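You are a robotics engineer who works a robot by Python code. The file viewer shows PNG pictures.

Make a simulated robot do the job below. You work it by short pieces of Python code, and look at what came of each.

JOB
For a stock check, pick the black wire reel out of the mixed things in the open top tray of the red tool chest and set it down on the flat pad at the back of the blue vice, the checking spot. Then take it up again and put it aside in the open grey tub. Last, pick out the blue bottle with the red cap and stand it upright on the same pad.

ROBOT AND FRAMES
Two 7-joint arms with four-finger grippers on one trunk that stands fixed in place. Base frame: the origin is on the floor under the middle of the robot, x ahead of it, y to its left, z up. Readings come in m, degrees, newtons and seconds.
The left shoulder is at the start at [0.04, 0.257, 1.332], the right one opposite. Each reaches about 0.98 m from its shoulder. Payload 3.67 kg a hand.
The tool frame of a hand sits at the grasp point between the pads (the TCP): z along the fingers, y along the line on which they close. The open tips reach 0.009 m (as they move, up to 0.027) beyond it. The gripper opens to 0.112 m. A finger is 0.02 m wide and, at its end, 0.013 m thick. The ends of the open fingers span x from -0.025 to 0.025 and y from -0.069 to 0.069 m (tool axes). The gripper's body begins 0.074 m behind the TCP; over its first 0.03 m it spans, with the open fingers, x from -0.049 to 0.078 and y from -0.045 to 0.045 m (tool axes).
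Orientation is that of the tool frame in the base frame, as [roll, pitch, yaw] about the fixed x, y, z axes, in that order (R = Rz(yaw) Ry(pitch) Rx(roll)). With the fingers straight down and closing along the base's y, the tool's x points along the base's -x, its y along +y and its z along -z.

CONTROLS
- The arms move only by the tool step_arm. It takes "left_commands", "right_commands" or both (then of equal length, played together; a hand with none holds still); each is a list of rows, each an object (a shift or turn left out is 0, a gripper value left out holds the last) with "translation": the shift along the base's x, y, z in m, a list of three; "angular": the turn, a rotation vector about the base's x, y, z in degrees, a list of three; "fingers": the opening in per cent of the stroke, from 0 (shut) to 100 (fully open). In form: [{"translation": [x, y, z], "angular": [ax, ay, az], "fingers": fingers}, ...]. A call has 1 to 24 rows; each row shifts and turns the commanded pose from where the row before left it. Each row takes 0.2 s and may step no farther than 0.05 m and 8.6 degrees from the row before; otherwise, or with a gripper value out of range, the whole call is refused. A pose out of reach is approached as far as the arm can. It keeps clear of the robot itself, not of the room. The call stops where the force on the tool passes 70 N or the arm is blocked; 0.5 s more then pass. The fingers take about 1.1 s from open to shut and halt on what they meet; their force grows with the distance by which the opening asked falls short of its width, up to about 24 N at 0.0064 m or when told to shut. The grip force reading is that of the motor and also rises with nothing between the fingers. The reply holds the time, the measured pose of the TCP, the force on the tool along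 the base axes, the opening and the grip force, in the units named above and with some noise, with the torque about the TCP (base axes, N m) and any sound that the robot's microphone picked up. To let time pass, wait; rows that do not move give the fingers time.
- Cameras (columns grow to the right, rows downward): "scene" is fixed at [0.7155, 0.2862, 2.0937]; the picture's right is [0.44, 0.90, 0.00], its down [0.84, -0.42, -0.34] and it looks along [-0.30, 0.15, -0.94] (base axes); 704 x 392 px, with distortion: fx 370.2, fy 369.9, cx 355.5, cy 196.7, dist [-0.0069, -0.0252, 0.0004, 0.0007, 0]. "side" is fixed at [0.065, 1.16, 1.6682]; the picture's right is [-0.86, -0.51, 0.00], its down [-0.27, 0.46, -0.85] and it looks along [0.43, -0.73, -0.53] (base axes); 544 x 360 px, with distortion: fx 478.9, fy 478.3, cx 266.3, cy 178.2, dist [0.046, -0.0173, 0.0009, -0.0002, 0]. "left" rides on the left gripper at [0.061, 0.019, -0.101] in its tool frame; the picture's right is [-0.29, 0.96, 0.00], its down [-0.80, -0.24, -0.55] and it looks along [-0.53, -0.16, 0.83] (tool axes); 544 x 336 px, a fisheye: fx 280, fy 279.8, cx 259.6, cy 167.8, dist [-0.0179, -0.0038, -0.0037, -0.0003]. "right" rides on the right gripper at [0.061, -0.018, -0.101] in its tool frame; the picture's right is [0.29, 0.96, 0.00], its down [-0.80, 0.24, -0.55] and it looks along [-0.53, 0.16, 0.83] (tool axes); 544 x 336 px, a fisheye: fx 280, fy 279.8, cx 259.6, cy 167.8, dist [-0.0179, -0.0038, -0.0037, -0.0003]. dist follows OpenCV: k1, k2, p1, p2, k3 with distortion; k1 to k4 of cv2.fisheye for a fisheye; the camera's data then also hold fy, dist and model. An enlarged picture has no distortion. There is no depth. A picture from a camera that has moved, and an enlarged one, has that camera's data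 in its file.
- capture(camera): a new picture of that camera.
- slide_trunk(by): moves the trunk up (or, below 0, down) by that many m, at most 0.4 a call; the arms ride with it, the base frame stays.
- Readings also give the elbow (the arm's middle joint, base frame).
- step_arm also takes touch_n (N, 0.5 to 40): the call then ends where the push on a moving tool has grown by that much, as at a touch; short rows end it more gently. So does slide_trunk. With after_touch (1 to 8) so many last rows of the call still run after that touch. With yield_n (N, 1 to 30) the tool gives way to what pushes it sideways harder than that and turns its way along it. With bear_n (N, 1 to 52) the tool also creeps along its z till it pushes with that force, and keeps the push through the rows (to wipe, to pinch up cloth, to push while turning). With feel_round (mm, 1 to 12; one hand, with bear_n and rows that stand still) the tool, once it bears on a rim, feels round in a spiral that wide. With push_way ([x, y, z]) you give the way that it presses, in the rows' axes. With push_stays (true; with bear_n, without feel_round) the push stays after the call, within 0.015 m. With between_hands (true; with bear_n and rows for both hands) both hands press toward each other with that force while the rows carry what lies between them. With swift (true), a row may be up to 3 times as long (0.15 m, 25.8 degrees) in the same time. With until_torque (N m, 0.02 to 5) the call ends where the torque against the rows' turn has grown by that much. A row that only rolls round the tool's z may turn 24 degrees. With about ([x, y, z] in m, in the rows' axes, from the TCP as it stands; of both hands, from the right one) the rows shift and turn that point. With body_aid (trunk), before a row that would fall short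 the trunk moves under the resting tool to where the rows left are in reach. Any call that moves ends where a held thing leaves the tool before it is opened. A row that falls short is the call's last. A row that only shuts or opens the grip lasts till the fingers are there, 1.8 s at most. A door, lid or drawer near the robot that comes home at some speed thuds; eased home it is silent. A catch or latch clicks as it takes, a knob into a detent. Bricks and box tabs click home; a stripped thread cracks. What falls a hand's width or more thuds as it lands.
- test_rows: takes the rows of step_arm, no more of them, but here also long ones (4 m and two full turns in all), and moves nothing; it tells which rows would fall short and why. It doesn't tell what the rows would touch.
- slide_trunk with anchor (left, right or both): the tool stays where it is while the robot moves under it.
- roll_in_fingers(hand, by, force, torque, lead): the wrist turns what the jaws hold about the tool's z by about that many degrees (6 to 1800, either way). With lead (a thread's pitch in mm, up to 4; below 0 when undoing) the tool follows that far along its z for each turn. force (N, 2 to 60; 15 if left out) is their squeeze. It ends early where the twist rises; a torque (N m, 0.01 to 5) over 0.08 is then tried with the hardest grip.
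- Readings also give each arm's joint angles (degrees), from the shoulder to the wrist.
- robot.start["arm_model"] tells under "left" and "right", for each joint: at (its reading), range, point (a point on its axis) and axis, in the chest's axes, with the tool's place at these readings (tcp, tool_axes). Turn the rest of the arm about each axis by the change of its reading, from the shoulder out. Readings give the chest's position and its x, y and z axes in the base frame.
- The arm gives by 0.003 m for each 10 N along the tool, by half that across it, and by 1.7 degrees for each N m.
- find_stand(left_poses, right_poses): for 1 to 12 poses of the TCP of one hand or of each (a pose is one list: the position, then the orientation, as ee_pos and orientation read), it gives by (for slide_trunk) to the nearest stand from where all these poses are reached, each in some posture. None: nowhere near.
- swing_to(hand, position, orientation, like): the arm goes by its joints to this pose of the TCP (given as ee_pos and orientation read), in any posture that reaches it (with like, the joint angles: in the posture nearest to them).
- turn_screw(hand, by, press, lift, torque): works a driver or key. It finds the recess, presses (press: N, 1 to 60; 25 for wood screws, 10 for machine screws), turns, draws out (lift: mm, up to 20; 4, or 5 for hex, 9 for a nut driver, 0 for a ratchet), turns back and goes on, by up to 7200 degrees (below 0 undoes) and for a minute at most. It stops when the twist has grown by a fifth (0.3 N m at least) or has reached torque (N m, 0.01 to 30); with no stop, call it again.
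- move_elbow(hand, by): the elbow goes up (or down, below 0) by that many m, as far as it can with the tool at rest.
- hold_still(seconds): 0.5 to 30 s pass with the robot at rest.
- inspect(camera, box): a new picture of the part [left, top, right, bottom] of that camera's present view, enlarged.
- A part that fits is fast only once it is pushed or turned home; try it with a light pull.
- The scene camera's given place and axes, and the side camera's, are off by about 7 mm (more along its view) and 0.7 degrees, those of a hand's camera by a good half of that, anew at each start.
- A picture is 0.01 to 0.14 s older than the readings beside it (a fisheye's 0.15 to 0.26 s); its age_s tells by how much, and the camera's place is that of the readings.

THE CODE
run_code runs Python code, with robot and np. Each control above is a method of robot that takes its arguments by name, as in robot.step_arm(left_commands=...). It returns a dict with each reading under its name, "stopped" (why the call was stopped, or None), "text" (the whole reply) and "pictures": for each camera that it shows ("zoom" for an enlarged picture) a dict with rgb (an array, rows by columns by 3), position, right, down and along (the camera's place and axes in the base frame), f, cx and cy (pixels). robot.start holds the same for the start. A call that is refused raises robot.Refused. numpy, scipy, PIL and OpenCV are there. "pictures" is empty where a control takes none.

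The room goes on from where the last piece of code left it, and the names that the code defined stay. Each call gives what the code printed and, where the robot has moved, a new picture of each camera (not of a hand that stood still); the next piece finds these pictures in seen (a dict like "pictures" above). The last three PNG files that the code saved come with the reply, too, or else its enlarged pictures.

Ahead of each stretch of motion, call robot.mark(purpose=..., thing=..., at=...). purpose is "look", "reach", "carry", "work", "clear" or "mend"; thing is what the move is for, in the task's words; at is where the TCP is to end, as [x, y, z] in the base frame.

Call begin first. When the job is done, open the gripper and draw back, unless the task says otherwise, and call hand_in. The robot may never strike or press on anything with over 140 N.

Request:
begin()

```text
The code runs in /workdir/runs/start0.
time_s: 0.0
left_ee_pos: [0.3964, 0.432, 1.4358]
left_orientation: [-180.0, -0.1, -179.9]
left_contact_force: [-0.3, -0.2, 0.2]
left_ft_torque: [-0.02, 0.0, 0.01]
left_finger_gap: 0.1121
left_finger_force: 0.0
left_joint angles: [8.8, 118.2, 21.7, 104.8, 127.0, -109.0, 24.7]
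left_elbow: [0.044, 0.559, 1.5138]
right_ee_pos: [0.4231, 0.0702, 1.3931]
right_orientation: [-180.0, -0.1, -179.9]
right_contact_force: [0.4, 0.5, -0.1]
right_ft_torque: [-0.03, 0.0, 0.0]
right_finger_gap: 0.1119
right_finger_force: 0.0
right_joint angles: [110.7, 12.2, -72.2, 91.2, -68.1, 110.4, -93.9]
right_elbow: [0.3648, -0.3015, 1.4651]
trunk travel left (down, up): [-0.452, 0.062]
chest position: [0.0059, 0.0031, 1.3316]
chest axes: [[1.0, 0.0004, -0.0037], [-0.0004, 1.0, -0.002], [0.0037, 0.002, 1.0]]
at 0 s; pictures: scene, right, left, side
```

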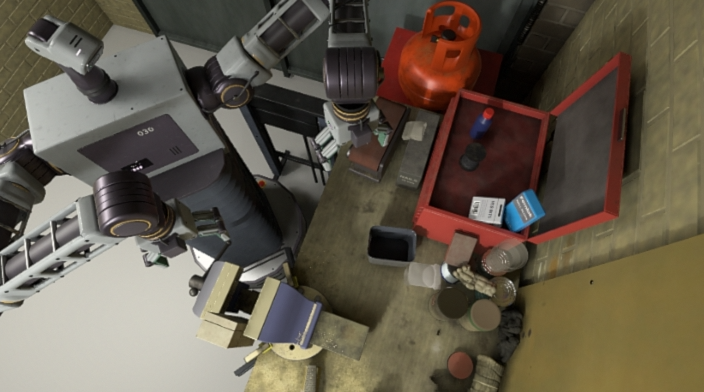

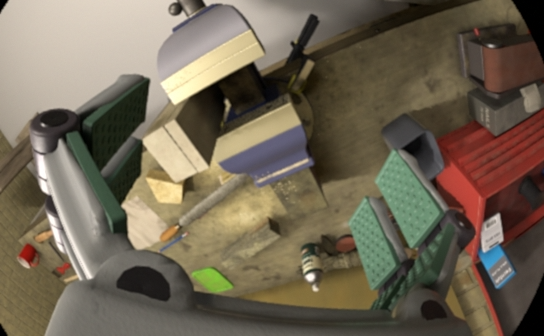

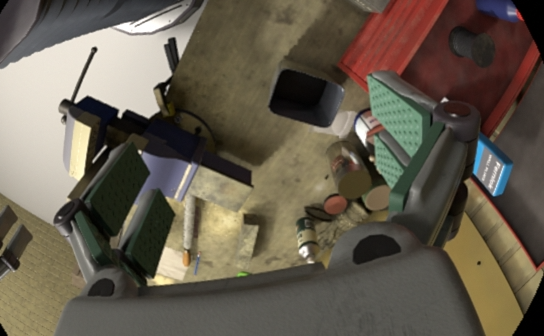

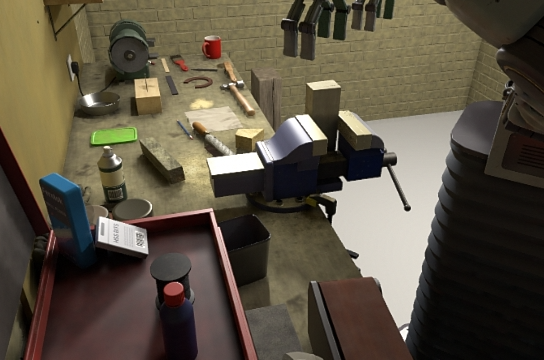

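```python
import cv2, json
from PIL import Image
print(robot.start.keys())
for k,v in robot.start['pictures'].items():
    print(k,{a:(b if a!='rgb' else b.shape) for a,b in v.items()})
print(robot.start['arm_model'])
a=robot.inspect(camera='scene',box=[420,80,560,240])
b=robot.inspect(camera='side',box=[110,220,250,360])
c=robot.inspect(camera='side',box=[180,90,400,300])
for r in (a,b,c):
    print({k:(v if k!='rgb' else v.shape) for k,v in r['pictures']['zoom'].items()})
```

```text
dict_keys(['stopped', 'text', 'time_s', 'left_ee_pos', 'left_orientation', 'left_contact_force', 'left_ft_torque', 'left_finger_gap', 'left_finger_force', 'left_joint angles', 'left_elbow', 'right_ee_pos', 'right_orientation', 'right_contact_force', 'right_ft_torque', 'right_finger_gap', 'right_finger_force', 'right_joint angles', 'right_elbow', 'trunk travel left (down, up)', 'chest position', 'chest axes', 'pictures', 'arm_model'])
scene {'position': array([0.7155, 0.2862, 2.0937]), 'right': array([0.4437, 0.8962, 0.    ]), 'down': array([ 0.8433, -0.4176, -0.3382]), 'along': array([-0.3031,  0.1501, -0.9411]), 'f': 370.2, 'cx': 355.5, 'cy': 196.7, 'fy': 369.9, 'dist': array([-0.0069, -0.0252,  0.0004,  0.0007,  0.    ]), 'model': 'radial', 'age_s': 0.105, 'rgb': (392, 704, 3)}
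right {'position': array([0.3625, 0.0513, 1.4926]), 'right': array([-2.882e-01,  9.576e-01, -2.000e-04]), 'down': array([0.797 , 0.24  , 0.5544]), 'along': array([ 0.5309,  0.1595, -0.8323]), 'f': 280.0, 'cx': 259.6, 'cy': 167.8, 'fy': 279.8, 'dist': array([-0.0179, -0.0038, -0.0037, -0.0003]), 'model': 'fisheye', 'age_s': 0.187, 'rgb': (336, 544, 3)}
left {'position': array([0.3347, 0.4515, 1.537 ]), 'right': array([ 0.2878,  0.9577, -0.0018]), 'down': array([ 0.7979, -0.2386,  0.5536]), 'along': array([ 0.5298, -0.1608, -0.8328]), 'f': 280.0, 'cx': 259.6, 'cy': 167.8, 'fy': 279.8, 'dist': array([-0.0179, -0.0038, -0.0037, -0.0003]), 'model': 'fisheye', 'age_s': 0.193, 'rgb': (336, 544, 3)}
side {'position': array([0.065 , 1.16  , 1.6682]), 'right': array([-0.861 , -0.5087,  0.    ]), 'down': array([-0.2692,  0.4556, -0.8485]), 'along': array([ 0.4316, -0.7306, -0.5291]), 'f': 478.9, 'cx': 266.3, 'cy': 178.2, 'fy': 478.3, 'dist': array([ 0.046 , -0.0173,  0.0009, -0.0002,  0.    ]), 'model': 'radial', 'age_s': 0.061, 'rgb': (360, 544, 3)}
{'left': {'at': [8.77, 118.21, 21.7, 104.81, 127.04, -109.03, 24.68], 'range': [[-66.0, 170.0], [-23.0, 147.0], [-147.0, 147.0], [2.0, 144.0], [-164.0, 164.0], [-115.0, 115.0], [-172.0, 172.0]], 'point': [[0.0351, 0.1784, 0.0014], [0.0351, 0.2538, 0.0016], [0.0273, 0.3467, 0.051], [0.0372, 0.5575, 0.1814], [0.1517, 0.5331, 0.2422], [0.3845, 0.4258, 0.3322], [0.3849, 0.426, 0.2772]], 'axis': [[0.0, -1.0, -0.002], [0.9878, -0.0003, 0.156], [0.0738, -0.8803, -0.4687], [0.4929, 0.4408, -0.7502], [-0.857, 0.3949, -0.3311], [-0.4169, -0.9089, -0.0049], [-0.0069, -0.0022, 1.0]], 'slides': [False, False, False, False, False, False, False], 'tcp': [0.386, 0.4263, 0.1107], 'tool_axes': [[-1.0, -0.0008, -0.0069], [-0.0008, 1.0, 0.0022], [0.0069,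 0.0022, -1.0]]}, 'right': {'at': [110.66, 12.24, -72.2, 91.16, -68.12, 110.39, -93.91], 'range': [[-66.0, 170.0], [-23.0, 147.0], [-147.0, 147.0], [2.0, 144.0], [-164.0, 164.0], [-115.0, 115.0], [-172.0, 172.0]], 'point': [[0.0351, -0.1838, 0.0007], [0.0351, -0.2592, 0.0005], [0.1314, -0.2817, 0.0372], [0.3587, -0.3039, 0.1343], [0.3961, -0.1908, 0.1909], [0.4127, 0.0629, 0.2866], [0.4131, 0.0631, 0.2316]], 'axis': [[0.0, -1.0, -0.002], [0.3562, 0.0019, -0.9344], [0.9132, -0.2126, 0.3477], [-0.3997, -0.3005, 0.866], [0.0612, 0.9339, 0.3523], [-0.9977, 0.0678, -0.0065], [0.0068, 0.0037, -1.0]], 'slides': [False, False, False, False, False, False, False], 'tcp': [0.4142, 0.0638, 0.0651], 'tool_axes': [[-1.0, -0.0003, -0.0068], [-0.0003, 1.0, 0.0037], [0.0068, 0.0037, -1.0]]}}
{'position': array([0.7155, 0.2862, 2.0937]), 'right': array([0.4437, 0.8962, 0.    ]), 'down': array([ 0.8433, -0.4176, -0.3382]), 'along': array([-0.3031,  0.1501, -0.9411]), 'f': 897.2, 'cx': 24.4, 'cy': 284.9, 'age_s': 0.105, 'rgb': (390, 704, 3)}
{'position': array([0.065 , 1.16  , 1.6682]), 'right': array([-0.861 , -0.5087,  0.    ]), 'down': array([-0.2692,  0.4556, -0.8485]), 'along': array([ 0.4316, -0.7306, -0.5291]), 'f': 1233.8, 'cx': 493.0, 'cy': -107.3, 'age_s': 0.061, 'rgb': (358, 544, 3)}
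{'position': array([0.065 , 1.16  , 1.6682]), 'right': array([-0.861 , -0.5087,  0.    ]), 'down': array([-0.2692,  0.4556, -0.8485]), 'along': array([ 0.4316, -0.7306, -0.5291]), 'f': 818.2, 'cx': 231.7, 'cy': 150.6, 'age_s': 0.061, 'rgb': (358, 544, 3)}
at 0 s; pictures: 002_zoom.png, 003_zoom.png, 004_zoom.png
```

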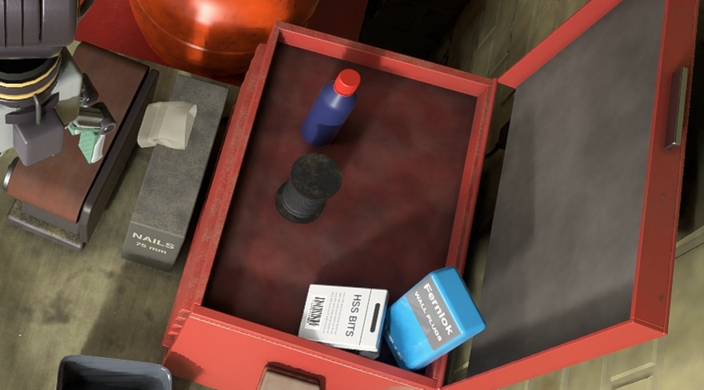

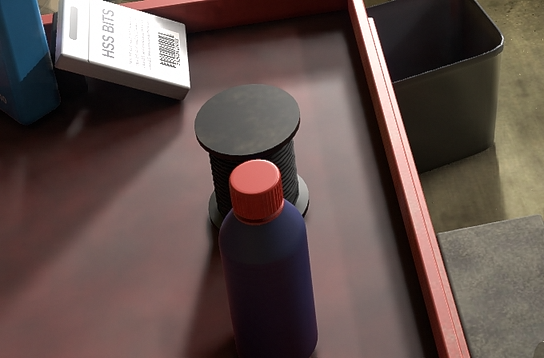

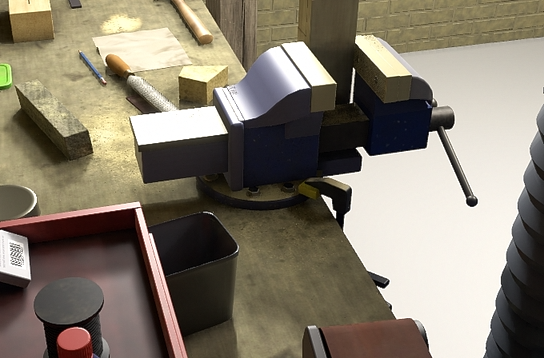

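```python
from scipy.spatial.transform import Rotation as Rot
def ray(p,u,v):
    fx=p['f']; fy=p.get('fy',fx)
    K=np.array([[fx,0,p['cx']],[0,fy,p['cy']],[0,0,1.]])
    pt=np.array([[[u,v]]],float)
    if p.get('model')=='fisheye':
        x,y=cv2.fisheye.undistortPoints(pt,K,np.array(p['dist'],float))[0,0]
    elif p.get('model')=='radial':
        x,y=cv2.undistortPoints(pt,K,np.array(p['dist'],float))[0,0]
    else:
        x,y=(u-p['cx'])/fx,(v-p['cy'])/fy
    d=x*np.array(p['right'])+y*np.array(p['down'])+np.array(p['along'])
    return np.array(p['position'],float),d/np.linalg.norm(d)
def proj(p,X):
    X=np.atleast_2d(np.array(X,float))
    R=np.array([p['right'],p['down'],p['along']]); c=(X-p['position'])@R.T
    fx=p['f']; fy=p.get('fy',fx)
    K=np.array([[fx,0,p['cx']],[0,fy,p['cy']],[0,0,1.]])
    if p.get('model')=='fisheye':
        return cv2.fisheye.projectPoints(c[None],np.zeros(3),np.zeros(3),K,np.array(p['dist'],float))[0][0]
    d=np.array(p['dist'],float) if p.get('model')=='radial' else np.zeros(5)
    return cv2.projectPoints(c,np.zeros(3),np.zeros(3),K,d)[0][:,0]
def tri(*obs):
    A=np.zeros((3,3));b=np.zeros(3);rs=[ray(*o) for o in obs]
    for o,d in rs:
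        M=np.eye(3)-np.outer(d,d);A+=M;b+=M@o
    X=np.linalg.solve(A,b)
    return X.round(4),[round(float(np.linalg.norm(np.cross(X-o,d))),4) for o,d in rs]
def onz(p,u,v,z):
    o,d=ray(p,u,v);return (o+d*(z-o[2])/d[2]).round(4)
def zoom(cam,box,name=None,s=1):
    p=robot.inspect(camera=cam,box=box)['pictures']['zoom']
    if name:
        im=Image.fromarray(p['rgb'])
        if s!=1: im=im.resize((im.width*s,im.height*s),Image.LANCZOS)
        im.save(name)
    return p
Z={}
Z['sv']=zoom('scene',[230,270,380,370],'sv.png',2)
Z['dv']=zoom('side',[195,125,305,205],'dv.png',2)
Z['rv']=zoom('right',[205,125,345,235],'rv.png',2)
```

```text
at 0 s; pictures: sv.png, dv.png, rv.png
```

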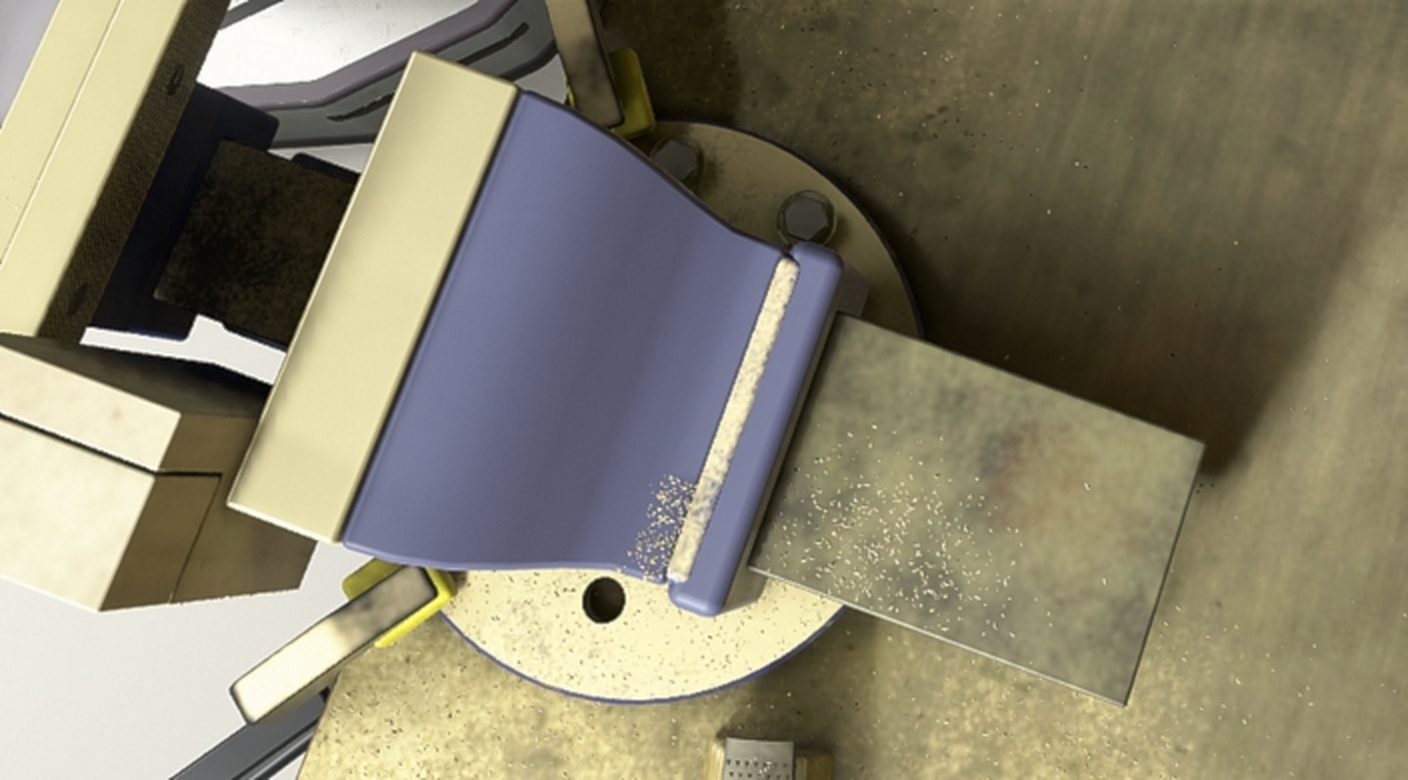

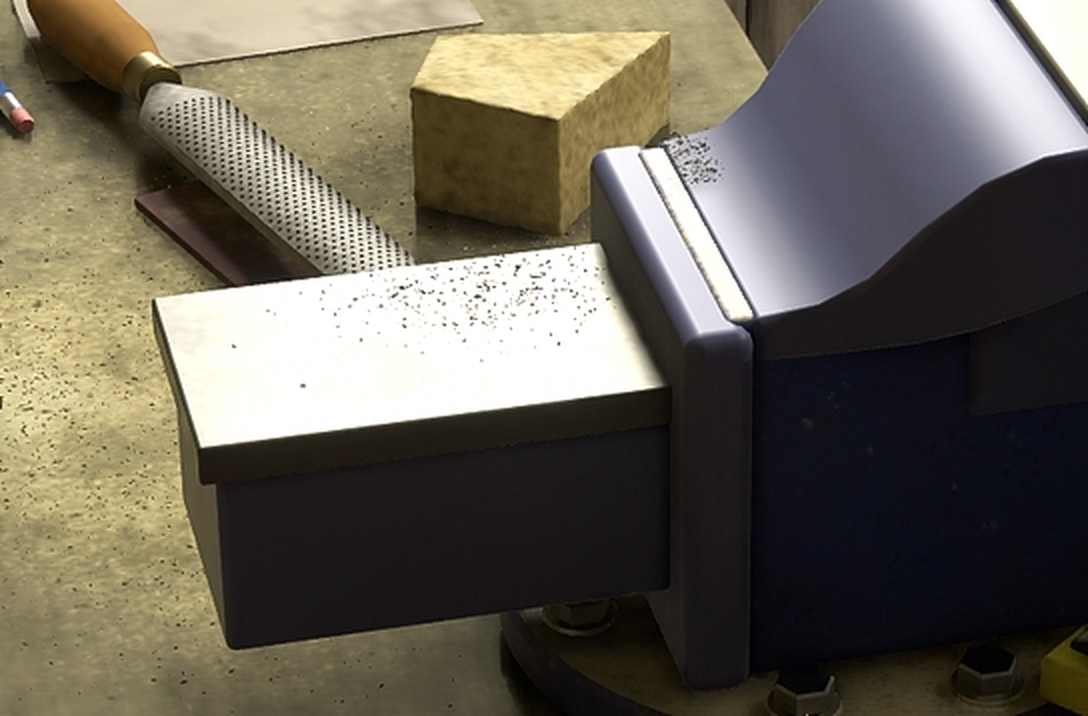

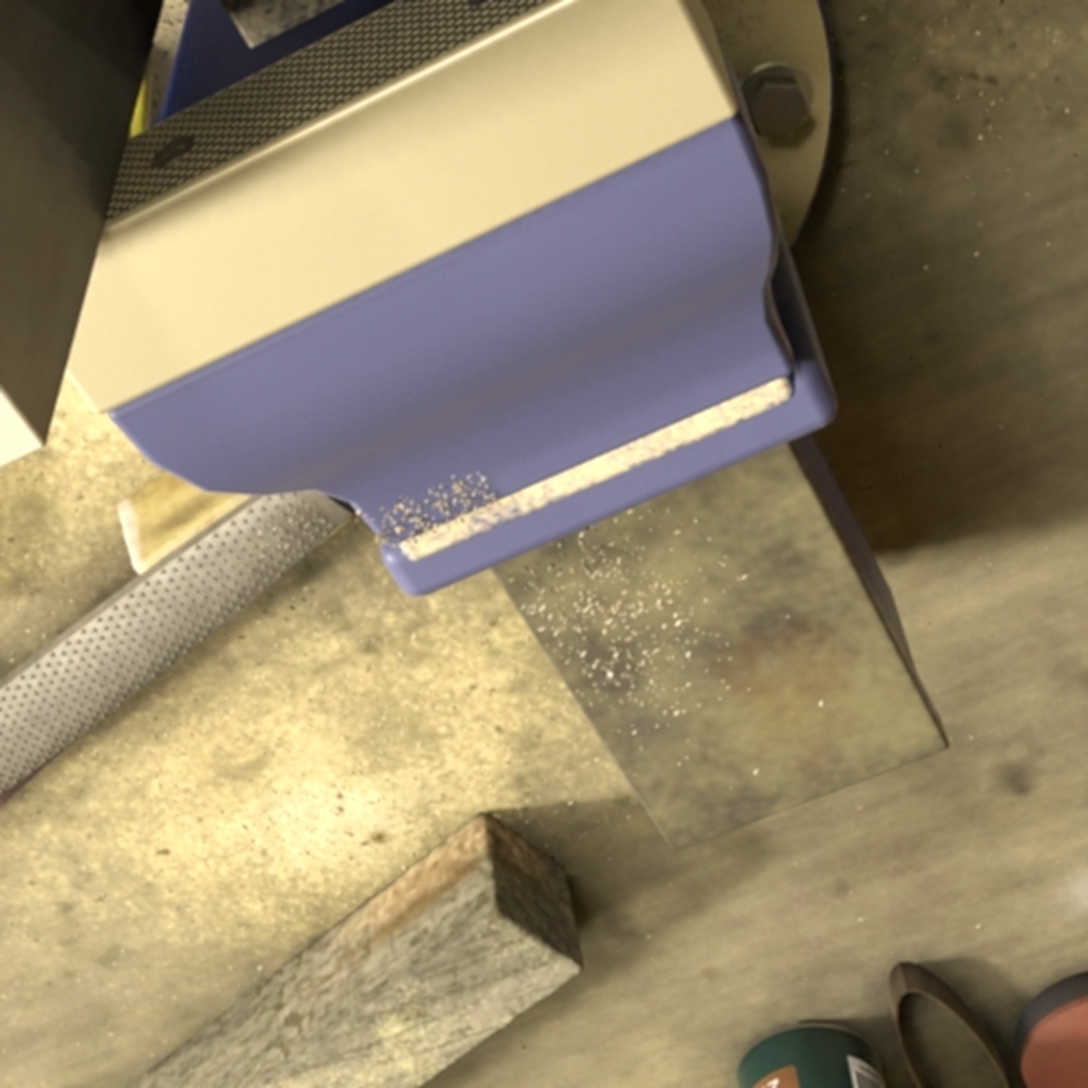

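```python
Z['lv']=zoom('left',[160,125,280,225],'lv.png',2)
Z['lt']=zoom('left',[250,45,370,145],'lt.png',2)
Z['lr']=zoom('left',[424,0,544,100],'lr.png',2)
```

```text
at 0 s; pictures: lv.png, lt.png, lr.png
```

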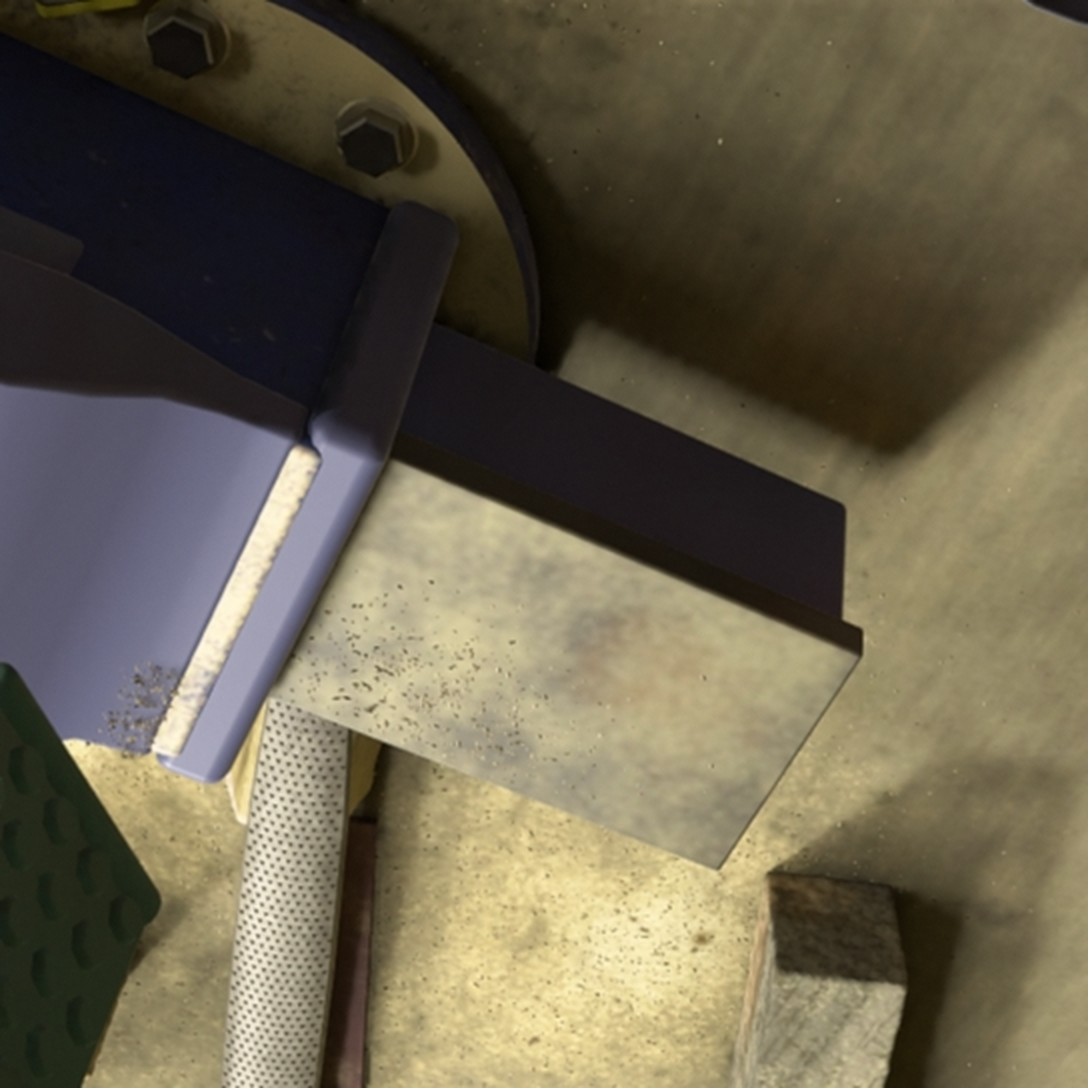

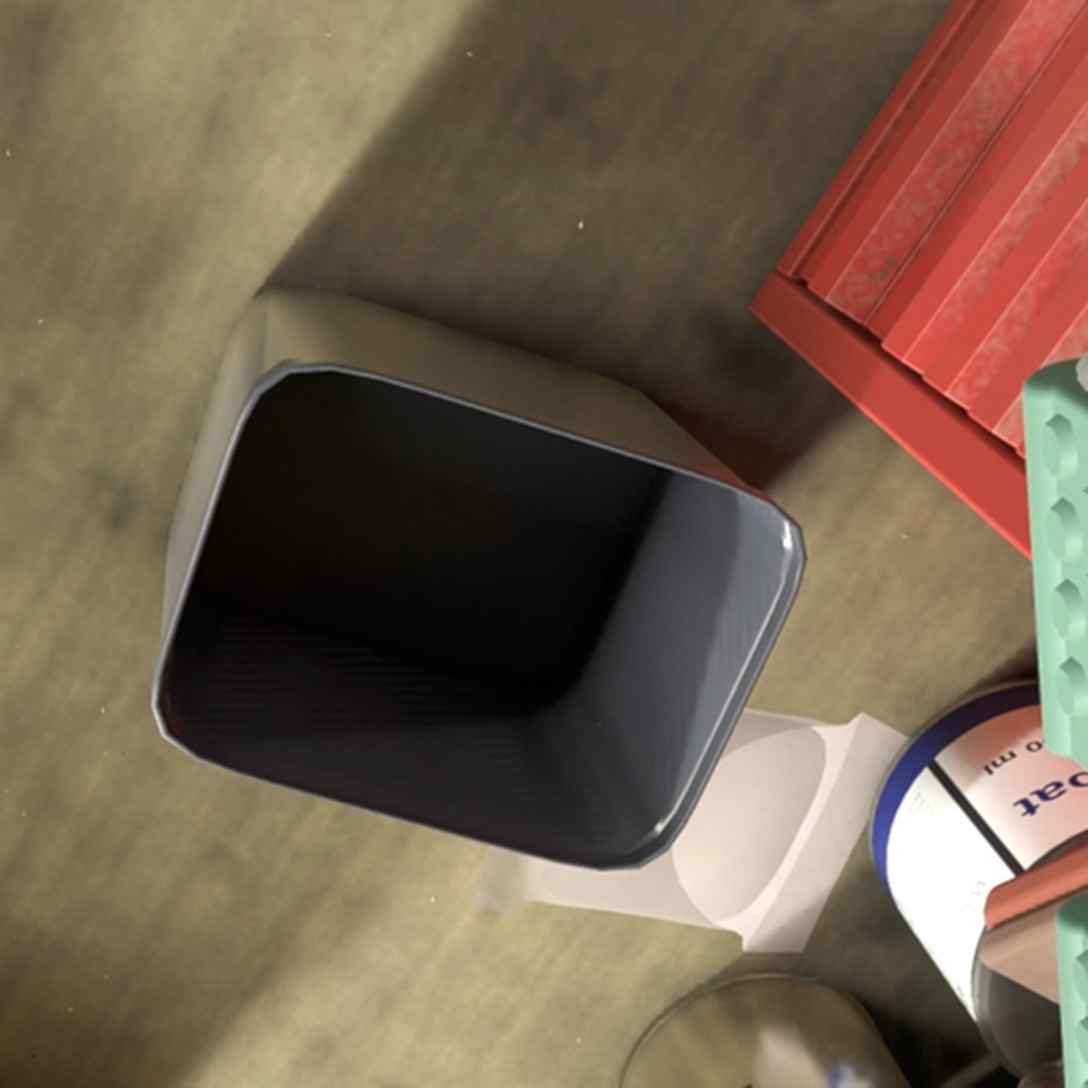

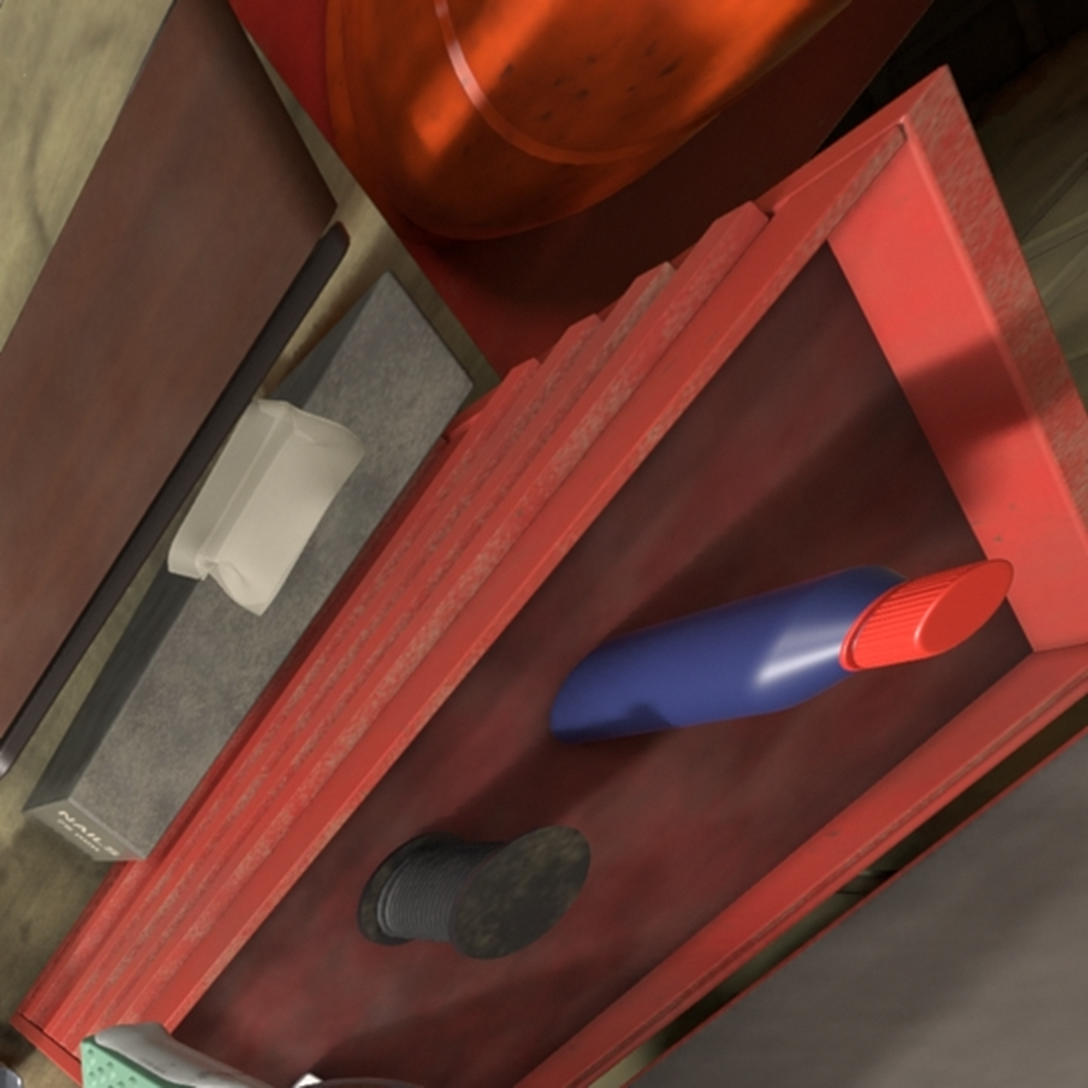

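```python
Z['st']=zoom('scene',[350,210,450,280],'st.png',2)
Z['sr']=zoom('scene',[440,95,520,180],'sr.png',2)
Z['dr']=zoom('side',[130,205,280,360],'dr.png',2)
```

```text
at 0 s; pictures: st.png, sr.png, dr.png
```

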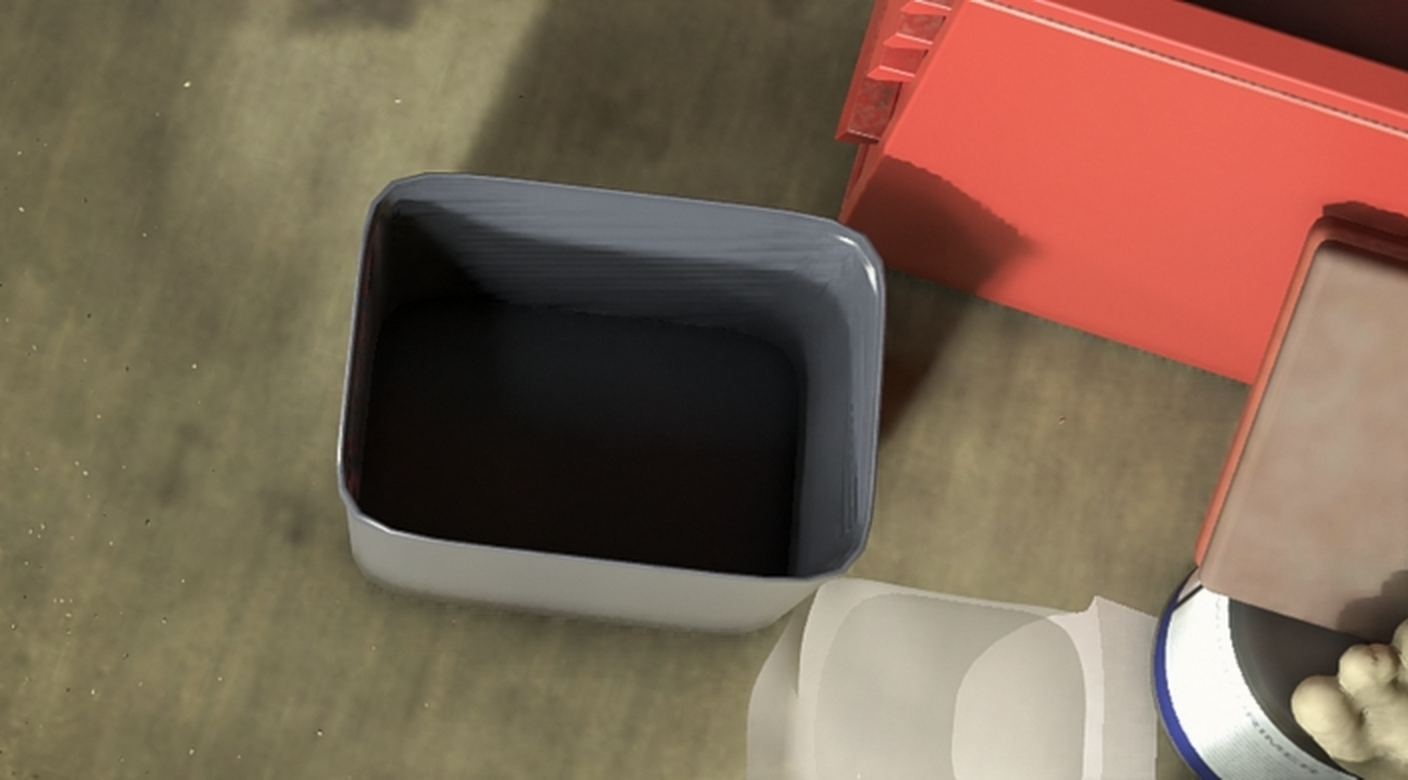

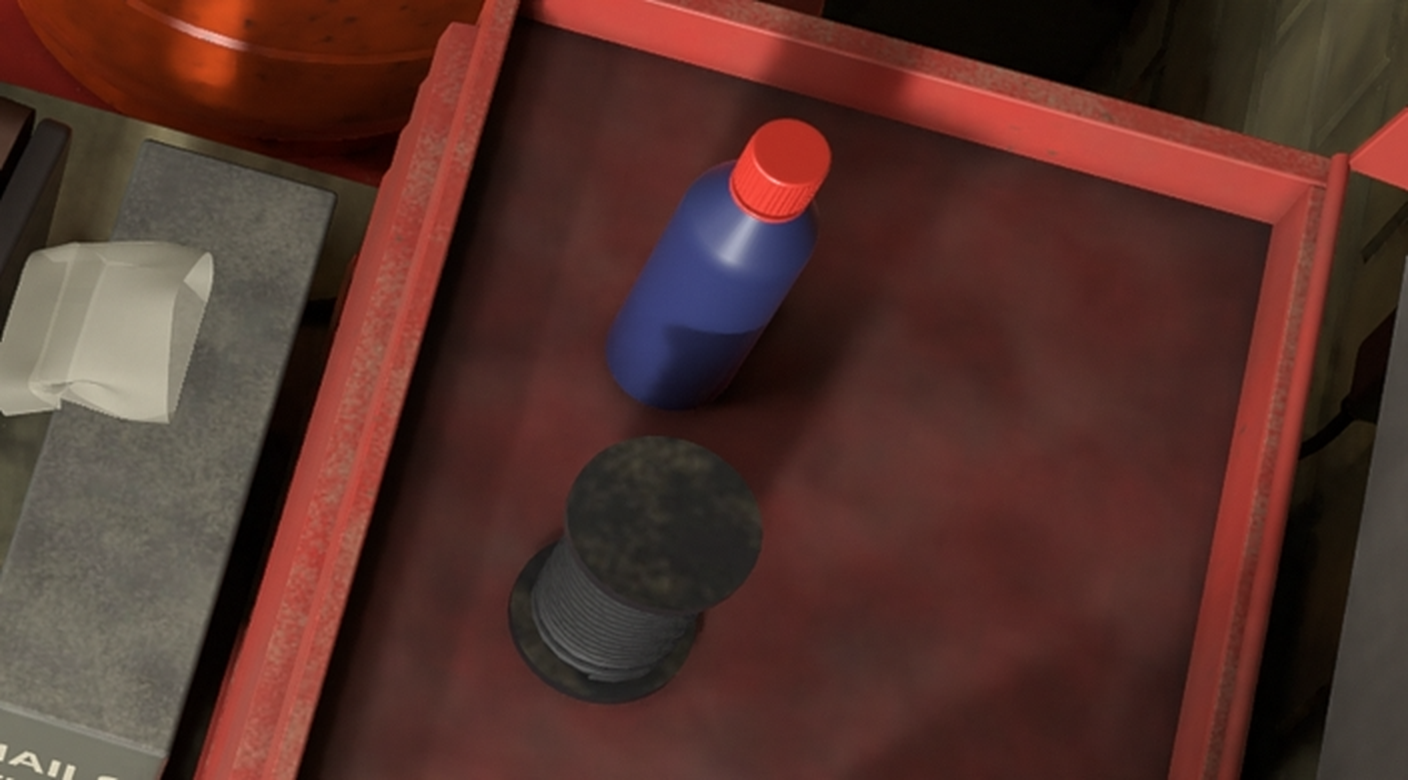

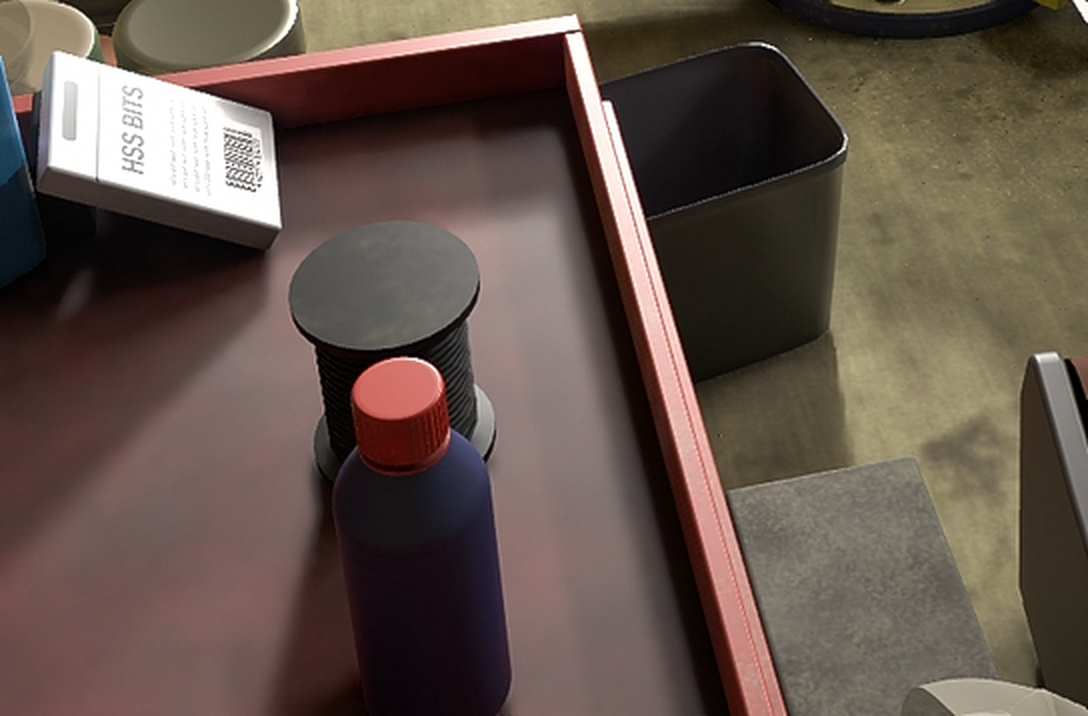

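```python
from scipy.optimize import least_squares
camof={'s':'scene','d':'side','l':'left','r':'right'}
P={'A':dict(sv=(1204,443),dv=(200,449),rv=(947,745),lv=(861,653)),
'B':dict(sv=(1126,704),dv=(154,299),rv=(673,849),lv=(719,868)),
'C':dict(sv=(750,567),dv=(599,243),lv=(270,697)),
'D':dict(sv=(838,312),dv=(670,386),lv=(390,458)),
'sp1':dict(sv=(1087,486),dv=(303,385),rv=(821,703),lv=(704,678)),
'sp2':dict(sv=(1106,582),dv=(234,346),rv=(756,772)),
'b1':dict(sv=(806,217),dv=(805,684),lv=(371,146)),
'b2':dict(sv=(677,160),dv=(988,660),lv=(180,47),rv=(778,107)),
't1':dict(st=(187,84),lt=(469,54)),'t2':dict(st=(398,101),lt=(581,224)),'t3':dict(st=(320,733),lt=(433,899)),
'reel':dict(sr=(664,523),dr=(385,285),lr=(523,892)),
'cap':dict(sr=(790,152),dr=(398,389),lr=(964,608)),
'nail1':dict(sr=(146,141),lr=(388,271)),'nail2':dict(sr=(336,194),lr=(474,385)),
'trayc':dict(sr=(1273,224),lr=(1032,652)),
'jaw':dict(sv=(518,90),rv=(737,115)),'jaw2':dict(sv=(340,542),rv=(105,411)),
}
def h(uv): return ((uv[0]+.5)/2-.5,(uv[1]+.5)/2-.5)
X0={}
for n,o in P.items():
    X0[n],e=tri(*[(Z[k],*h(uv)) for k,uv in o.items()]);print(n,X0[n],e)
names=list(P);cams='sdlr'
def res(x):
    r=[]
    for i,c in enumerate(cams):
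        s=1 if c in 'sd' else .55
        r+=list(x[6*i:6*i+3]/(.005*s))+list(x[6*i+3:6*i+6]/np.radians(.45*s))
    for j,n in enumerate(names):
        X=x[24+3*j:27+3*j]
        for k,uv in P[n].items():
            i=cams.index(k[0]);o,d=ray(Z[k],*h(uv))
            o=o+x[6*i:6*i+3];d=Rot.from_rotvec(x[6*i+3:6*i+6]).apply(d)
            r+=list(np.cross(X-o,d)/.0006)
    return np.array(r)
sol=least_squares(res,np.r_[np.zeros(24),np.concatenate([X0[n] for n in names])])
print(sol.cost)
CE={c:sol.x[6*i:6*i+6] for i,c in enumerate(cams)}
for c in cams: print(c,CE[c][:3].round(4),np.degrees(CE[c][3:]).round(2))
XB={n:sol.x[24+3*j:27+3*j] for j,n in enumerate(names)}
for n in names: print(n,XB[n].round(4))
```

```text
A [0.7226 0.3233 1.0182] [0.0039, 0.0019, 0.0033, 0.0058]
B [0.7866 0.2599 1.0183] [0.0034, 0.0019, 0.0027, 0.006]
C [0.6894 0.1598 1.0168] [0.0036, 0.0026, 0.004]
D [0.6255 0.2234 1.0167] [0.0033, 0.0024, 0.0037]
sp1 [0.7171 0.2798 1.0194] [0.0038, 0.0015, 0.0032, 0.0055]
sp2 [0.7496 0.2725 1.0208] [0.0027, 0.0013, 0.0025]
b1 [0.579  0.2211 0.9246] [0.0043, 0.0023, 0.0047]
b2 [0.5393 0.1998 0.9536] [0.0121, 0.0163, 0.0174, 0.0303]
t1 [0.4173 0.4709 0.9842] [0.0435, 0.0435]
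t2 [0.4539 0.5017 1.0066] [0.0274, 0.0274]
t3 [0.6009 0.4206 1.0117] [0.0436, 0.0436]
reel [0.4496 0.7807 1.1896] [0.0033, 0.002, 0.0043]
cap [0.3796 0.8505 1.2413] [0.0027, 0.0012, 0.0032]
nail1 [0.1708 0.8025 0.9928] [0.003, 0.003]
nail2 [0.2261 0.8509 1.0003] [0.0028, 0.0028]
trayc [0.4254 1.066  1.113 ] [0.0019, 0.0019]
jaw [0.5187 0.164  1.097 ] [0.0029, 0.0029]
jaw2 [0.6278 0.0554 1.0953] [0.001, 0.001]
4934.528419512648
s [-0.0633  0.0829 -0.0617] [-2.73  0.82 -1.36]
d [ 0.0822 -0.062  -0.0673] [-7.59  3.18 -0.2 ]
l [ 0.0271 -0.0558  0.0121] [4.22 1.11 3.24]
r [-0.0328  0.0494  0.027 ] [ 3.34 -1.61 -0.23]
A [0.6482 0.3521 1.1425]
B [0.6999 0.3009 1.1425]
C [0.6174 0.2284 1.1614]
D [0.5682 0.2762 1.1594]
sp1 [0.6432 0.3167 1.1451]
sp2 [0.669  0.3121 1.1442]
b1 [0.5294 0.2737 1.0926]
b2 [0.4965 0.2507 1.1078]
t1 [0.4109 0.4545 1.1854]
t2 [0.4371 0.4819 1.1762]
t3 [0.5452 0.4221 1.1808]
reel [0.435  0.746  1.2466]
cap [0.3731 0.8145 1.2903]
nail1 [0.1489 0.8064 0.9994]
nail2 [0.2159 0.8335 1.0409]
trayc [0.4107 0.978  1.2041]
jaw [0.4719 0.223  1.1854]
jaw2 [0.5617 0.1278 1.1891]
at 0 s; pictures: none, as the robot has not moved
```

```python
for n in ('t1','t2','t3'): P.pop(n)
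P['b2'].pop('rv')
names=list(P)
sol=least_squares(res,np.r_[np.zeros(24),np.concatenate([X0[n] for n in names])])
print(sol.cost)
CE={c:sol.x[6*i:6*i+6] for i,c in enumerate(cams)}
for c in cams: print(c,CE[c][:3].round(4),np.degrees(CE[c][3:]).round(2))
XB={n:sol.x[24+3*j:27+3*j] for j,n in enumerate(names)}
for n in names: print(n,XB[n].round(4))
def corr(p,c):
    q=dict(p);R=Rot.from_rotvec(CE[c][3:])
    q['position']=np.array(p['position'])+CE[c][:3]
    for k in('right','down','along'):q[k]=R.apply(p[k])
    return q
ZC={k:corr(v,k[0]) for k,v in Z.items()}
for uv in [(187,84),(398,101),(320,733),(166,366),(144,235),(1062,420)]:
    print(uv,[(proj(ZC['lt'],onz(ZC['st'],*h(uv),z))*2).round() for z in (.87,.9)])
```

```text
8.675651081792907
s [-0.001   0.0025  0.0034] [-0.08  0.36 -0.02]
d [ 0.0033 -0.0016 -0.0039] [-0.14  0.2  -0.1 ]
l [-0.0009  0.0003  0.0025] [ 0.2 -0.2  0. ]
r [ 0.0002 -0.0006 -0.0024] [-0.07  0.13  0.07]
A [0.7189 0.3237 1.0192]
B [0.7825 0.2604 1.0194]
C [0.6845 0.1627 1.0206]
D [0.6209 0.2262 1.0208]
sp1 [0.7134 0.2802 1.0205]
sp2 [0.7444 0.2722 1.0204]
b1 [0.5744 0.224  0.9294]
b2 [0.5317 0.1871 0.9313]
reel [0.4459 0.7821 1.1936]
cap [0.3762 0.852  1.2453]
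nail1 [0.1779 0.7895 1.0235]
nail2 [0.2296 0.8393 1.0257]
trayc [0.423  1.0575 1.1268]
jaw [0.5131 0.163  1.1024]
jaw2 [0.6209 0.0556 1.1009]
(187, 84) [array([[ 90., -93.]]), array([[ 86., -43.]])]
(398, 101) [array([[330., -21.]]), array([[328.,  29.]])]
(320, 733) [array([[107., 657.]]), array([[103., 706.]])]
(166, 366) [array([[ 15., 262.]]), array([[ 10., 311.]])]
(144, 235) [array([[13., 99.]]), array([[  8., 149.]])]
(1062, 420) [array([[902., 481.]]), array([[906., 530.]])]
at 0 s; pictures: none, as the robot has not moved
```

```python
P.update(t1=dict(st=(398,101),lt=(328,33)),t2=dict(st=(320,733),lt=(103,710)),t3=dict(st=(1062,420),lt=(905,536)))
for n in('t1','t2','t3'): X0[n]=onz(ZC['st'],*h(P[n]['st']),.9)
names=list(P)
sol=least_squares(res,np.r_[np.zeros(24),np.concatenate([X0[n] for n in names])])
print(sol.cost)
CE={c:sol.x[6*i:6*i+6] for i,c in enumerate(cams)}
for c in cams: print(c,CE[c][:3].round(4),np.degrees(CE[c][3:]).round(2))
XB={n:sol.x[24+3*j:27+3*j] for j,n in enumerate(names)}
for n in names: print(n,XB[n].round(4))
ZC={k:corr(v,k[0]) for k,v in Z.items()}
rim={'st':[(430,174),(600,188),(790,211),(860,232),(884,275),(880,400),(869,530),(845,568),(790,579),(600,559),(400,534),(355,511),(339,465),(350,340),(368,220),(390,186)],
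'lt':[(330,365),(500,412),(700,477),(765,497),(803,535),(800,580),(750,700),(680,835),(640,865),(590,866),(400,818),(210,766),(160,730),(154,700),(195,560),(250,400),(280,368)],
'dr':[(605,83),(730,46),(770,45),(810,88),(846,135),(838,158),(750,187),(650,219)]}
def sdf(xy,c,ang,a,b,r):
    ca,sa=np.cos(ang),np.sin(ang);d=xy-c;q=np.abs([ca*d[0]+sa*d[1],-sa*d[0]+ca*d[1]])-[a-r,b-r]
    return np.linalg.norm(np.maximum(q,0))+min(max(q),0)-r
def rr(x): return [sdf(onz_(ZC[k],*h(uv),x[2])[:2],x[:2],*x[3:]) for k in rim for uv in rim[k]]
def onz_(p,u,v,z):
    o,d=ray(p,u,v);return (o+d*(z-o[2])/d[2])
s=least_squares(rr,[.55,.5,1.02,1,.07,.05,.02]);print('tub',s.x.round(4),np.degrees(s.x[3]),np.std(s.fun))
TUB=s.x
# reel top circle
def circ(obs,x0):
    f=lambda x:[np.linalg.norm(onz_(ZC[k],*h(uv),x[2])[:2]-x[:2])-x[3] for k in obs for uv in obs[k]]
    s=least_squares(f,x0);return s.x.round(4),np.std(s.fun)
print('reel top',circ({'sr':[(566,510),(660,436),(762,530),(680,611),(600,455),(735,590)],'dr':[(290,295),(480,275),(400,221),(370,347)],'lr':[(565,826),(591,865),(490,958),(455,920)]},[.446,.782,1.19,.03]))
print('reel bot',circ({'sr':[(509,612),(610,702),(535,675),(680,668),(525,570)],'dr':[(313,450),(496,425),(488,460)],'lr':[(358,910),(385,945),(430,832),(385,860)]},[.446,.782,1.13,.03]))
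print('cap',circ({'sr':[(750,152),(790,119),(831,158),(790,186)],'dr':[(353,392),(443,385),(400,358),(397,420)],'lr':[(1000,560),(1013,580),(930,657),(916,638)]},[.376,.852,1.245,.012]))
print('bottle base',[onz(ZC['sr'],*h(uv),1.128) for uv in [(608,355),(625,392),(670,409),(715,396)]])
S=corr(robot.start['pictures']['scene'],'s');D=corr(robot.start['pictures']['side'],'d')
z1=corr(a['pictures']['zoom'],'s')
print('chest front right top corner',tri((z1,193,310),(ZC['dr'],*h((577,16)))))
for uv in [(193,310),(277,22),(497,80),(440,388)]: print(onz(z1,*uv,1.16))
```

```text
8.776098578442
s [-0.0008  0.0027  0.0033] [-0.1   0.37 -0.01]
d [ 0.0033 -0.0018 -0.0037] [-0.12  0.2  -0.1 ]
l [-0.001   0.0003  0.0025] [ 0.2  -0.21 -0.01]
r [ 0.0002 -0.0006 -0.0024] [-0.07  0.13  0.07]
A [0.7189 0.3236 1.0192]
B [0.7825 0.2603 1.0194]
C [0.6845 0.1626 1.0206]
D [0.6209 0.2261 1.0207]
sp1 [0.7134 0.2802 1.0205]
sp2 [0.7444 0.2721 1.0204]
b1 [0.5744 0.2239 0.9294]
b2 [0.5317 0.187  0.9313]
reel [0.446  0.7819 1.1937]
cap [0.3762 0.8519 1.2454]
nail1 [0.1782 0.7889 1.0243]
nail2 [0.2299 0.8388 1.0264]
trayc [0.4231 1.0571 1.1271]
jaw [0.5132 0.1629 1.1024]
jaw2 [0.6209 0.0556 1.1009]
t1 [0.4187 0.4934 0.9024]
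t2 [0.5761 0.3871 0.9025]
t3 [0.5921 0.6228 0.9032]
tub [0.5398 0.4906 1.0163 0.9976 0.0705 0.05   0.0182] 57.160074210042104 0.0005905416712613223
reel top (array([0.4466, 0.7812, 1.1943, 0.0287]), np.float64(0.0003693806053249746))
reel bot (array([0.4467, 0.7814, 1.1271, 0.0289]), np.float64(0.0005144956396827778))
cap (array([0.3765, 0.8518, 1.2453, 0.0116]), np.float64(0.00039919142981551957))
bottle base [array([0.3674, 0.8344, 1.128 ]), array([0.3813, 0.832 , 1.128 ]), array([0.3931, 0.8417, 1.128 ]), array([0.3955, 0.8572, 1.128 ])]
chest front right top corner (array([0.5139, 0.5919, 1.1541]), [0.0001, 0.0001])
[0.5152 0.59   1.16  ]
[0.2344 0.8727 1.16  ]
[0.4244 1.0661 1.16  ]
[0.7081 0.7814 1.16  ]
at 0 s; pictures: none, as the robot has not moved
```

```python
Z['sgl']=zoom('scene',[290,60,420,180],'g1.png',2)
Z['sgr']=zoom('scene',[110,175,250,280],'g2.png',2)
Z['dg']=zoom('side',[265,0,405,75],'g3.png',2)
```

```text
at 0 s; pictures: g1.png, g2.png, g3.png
```

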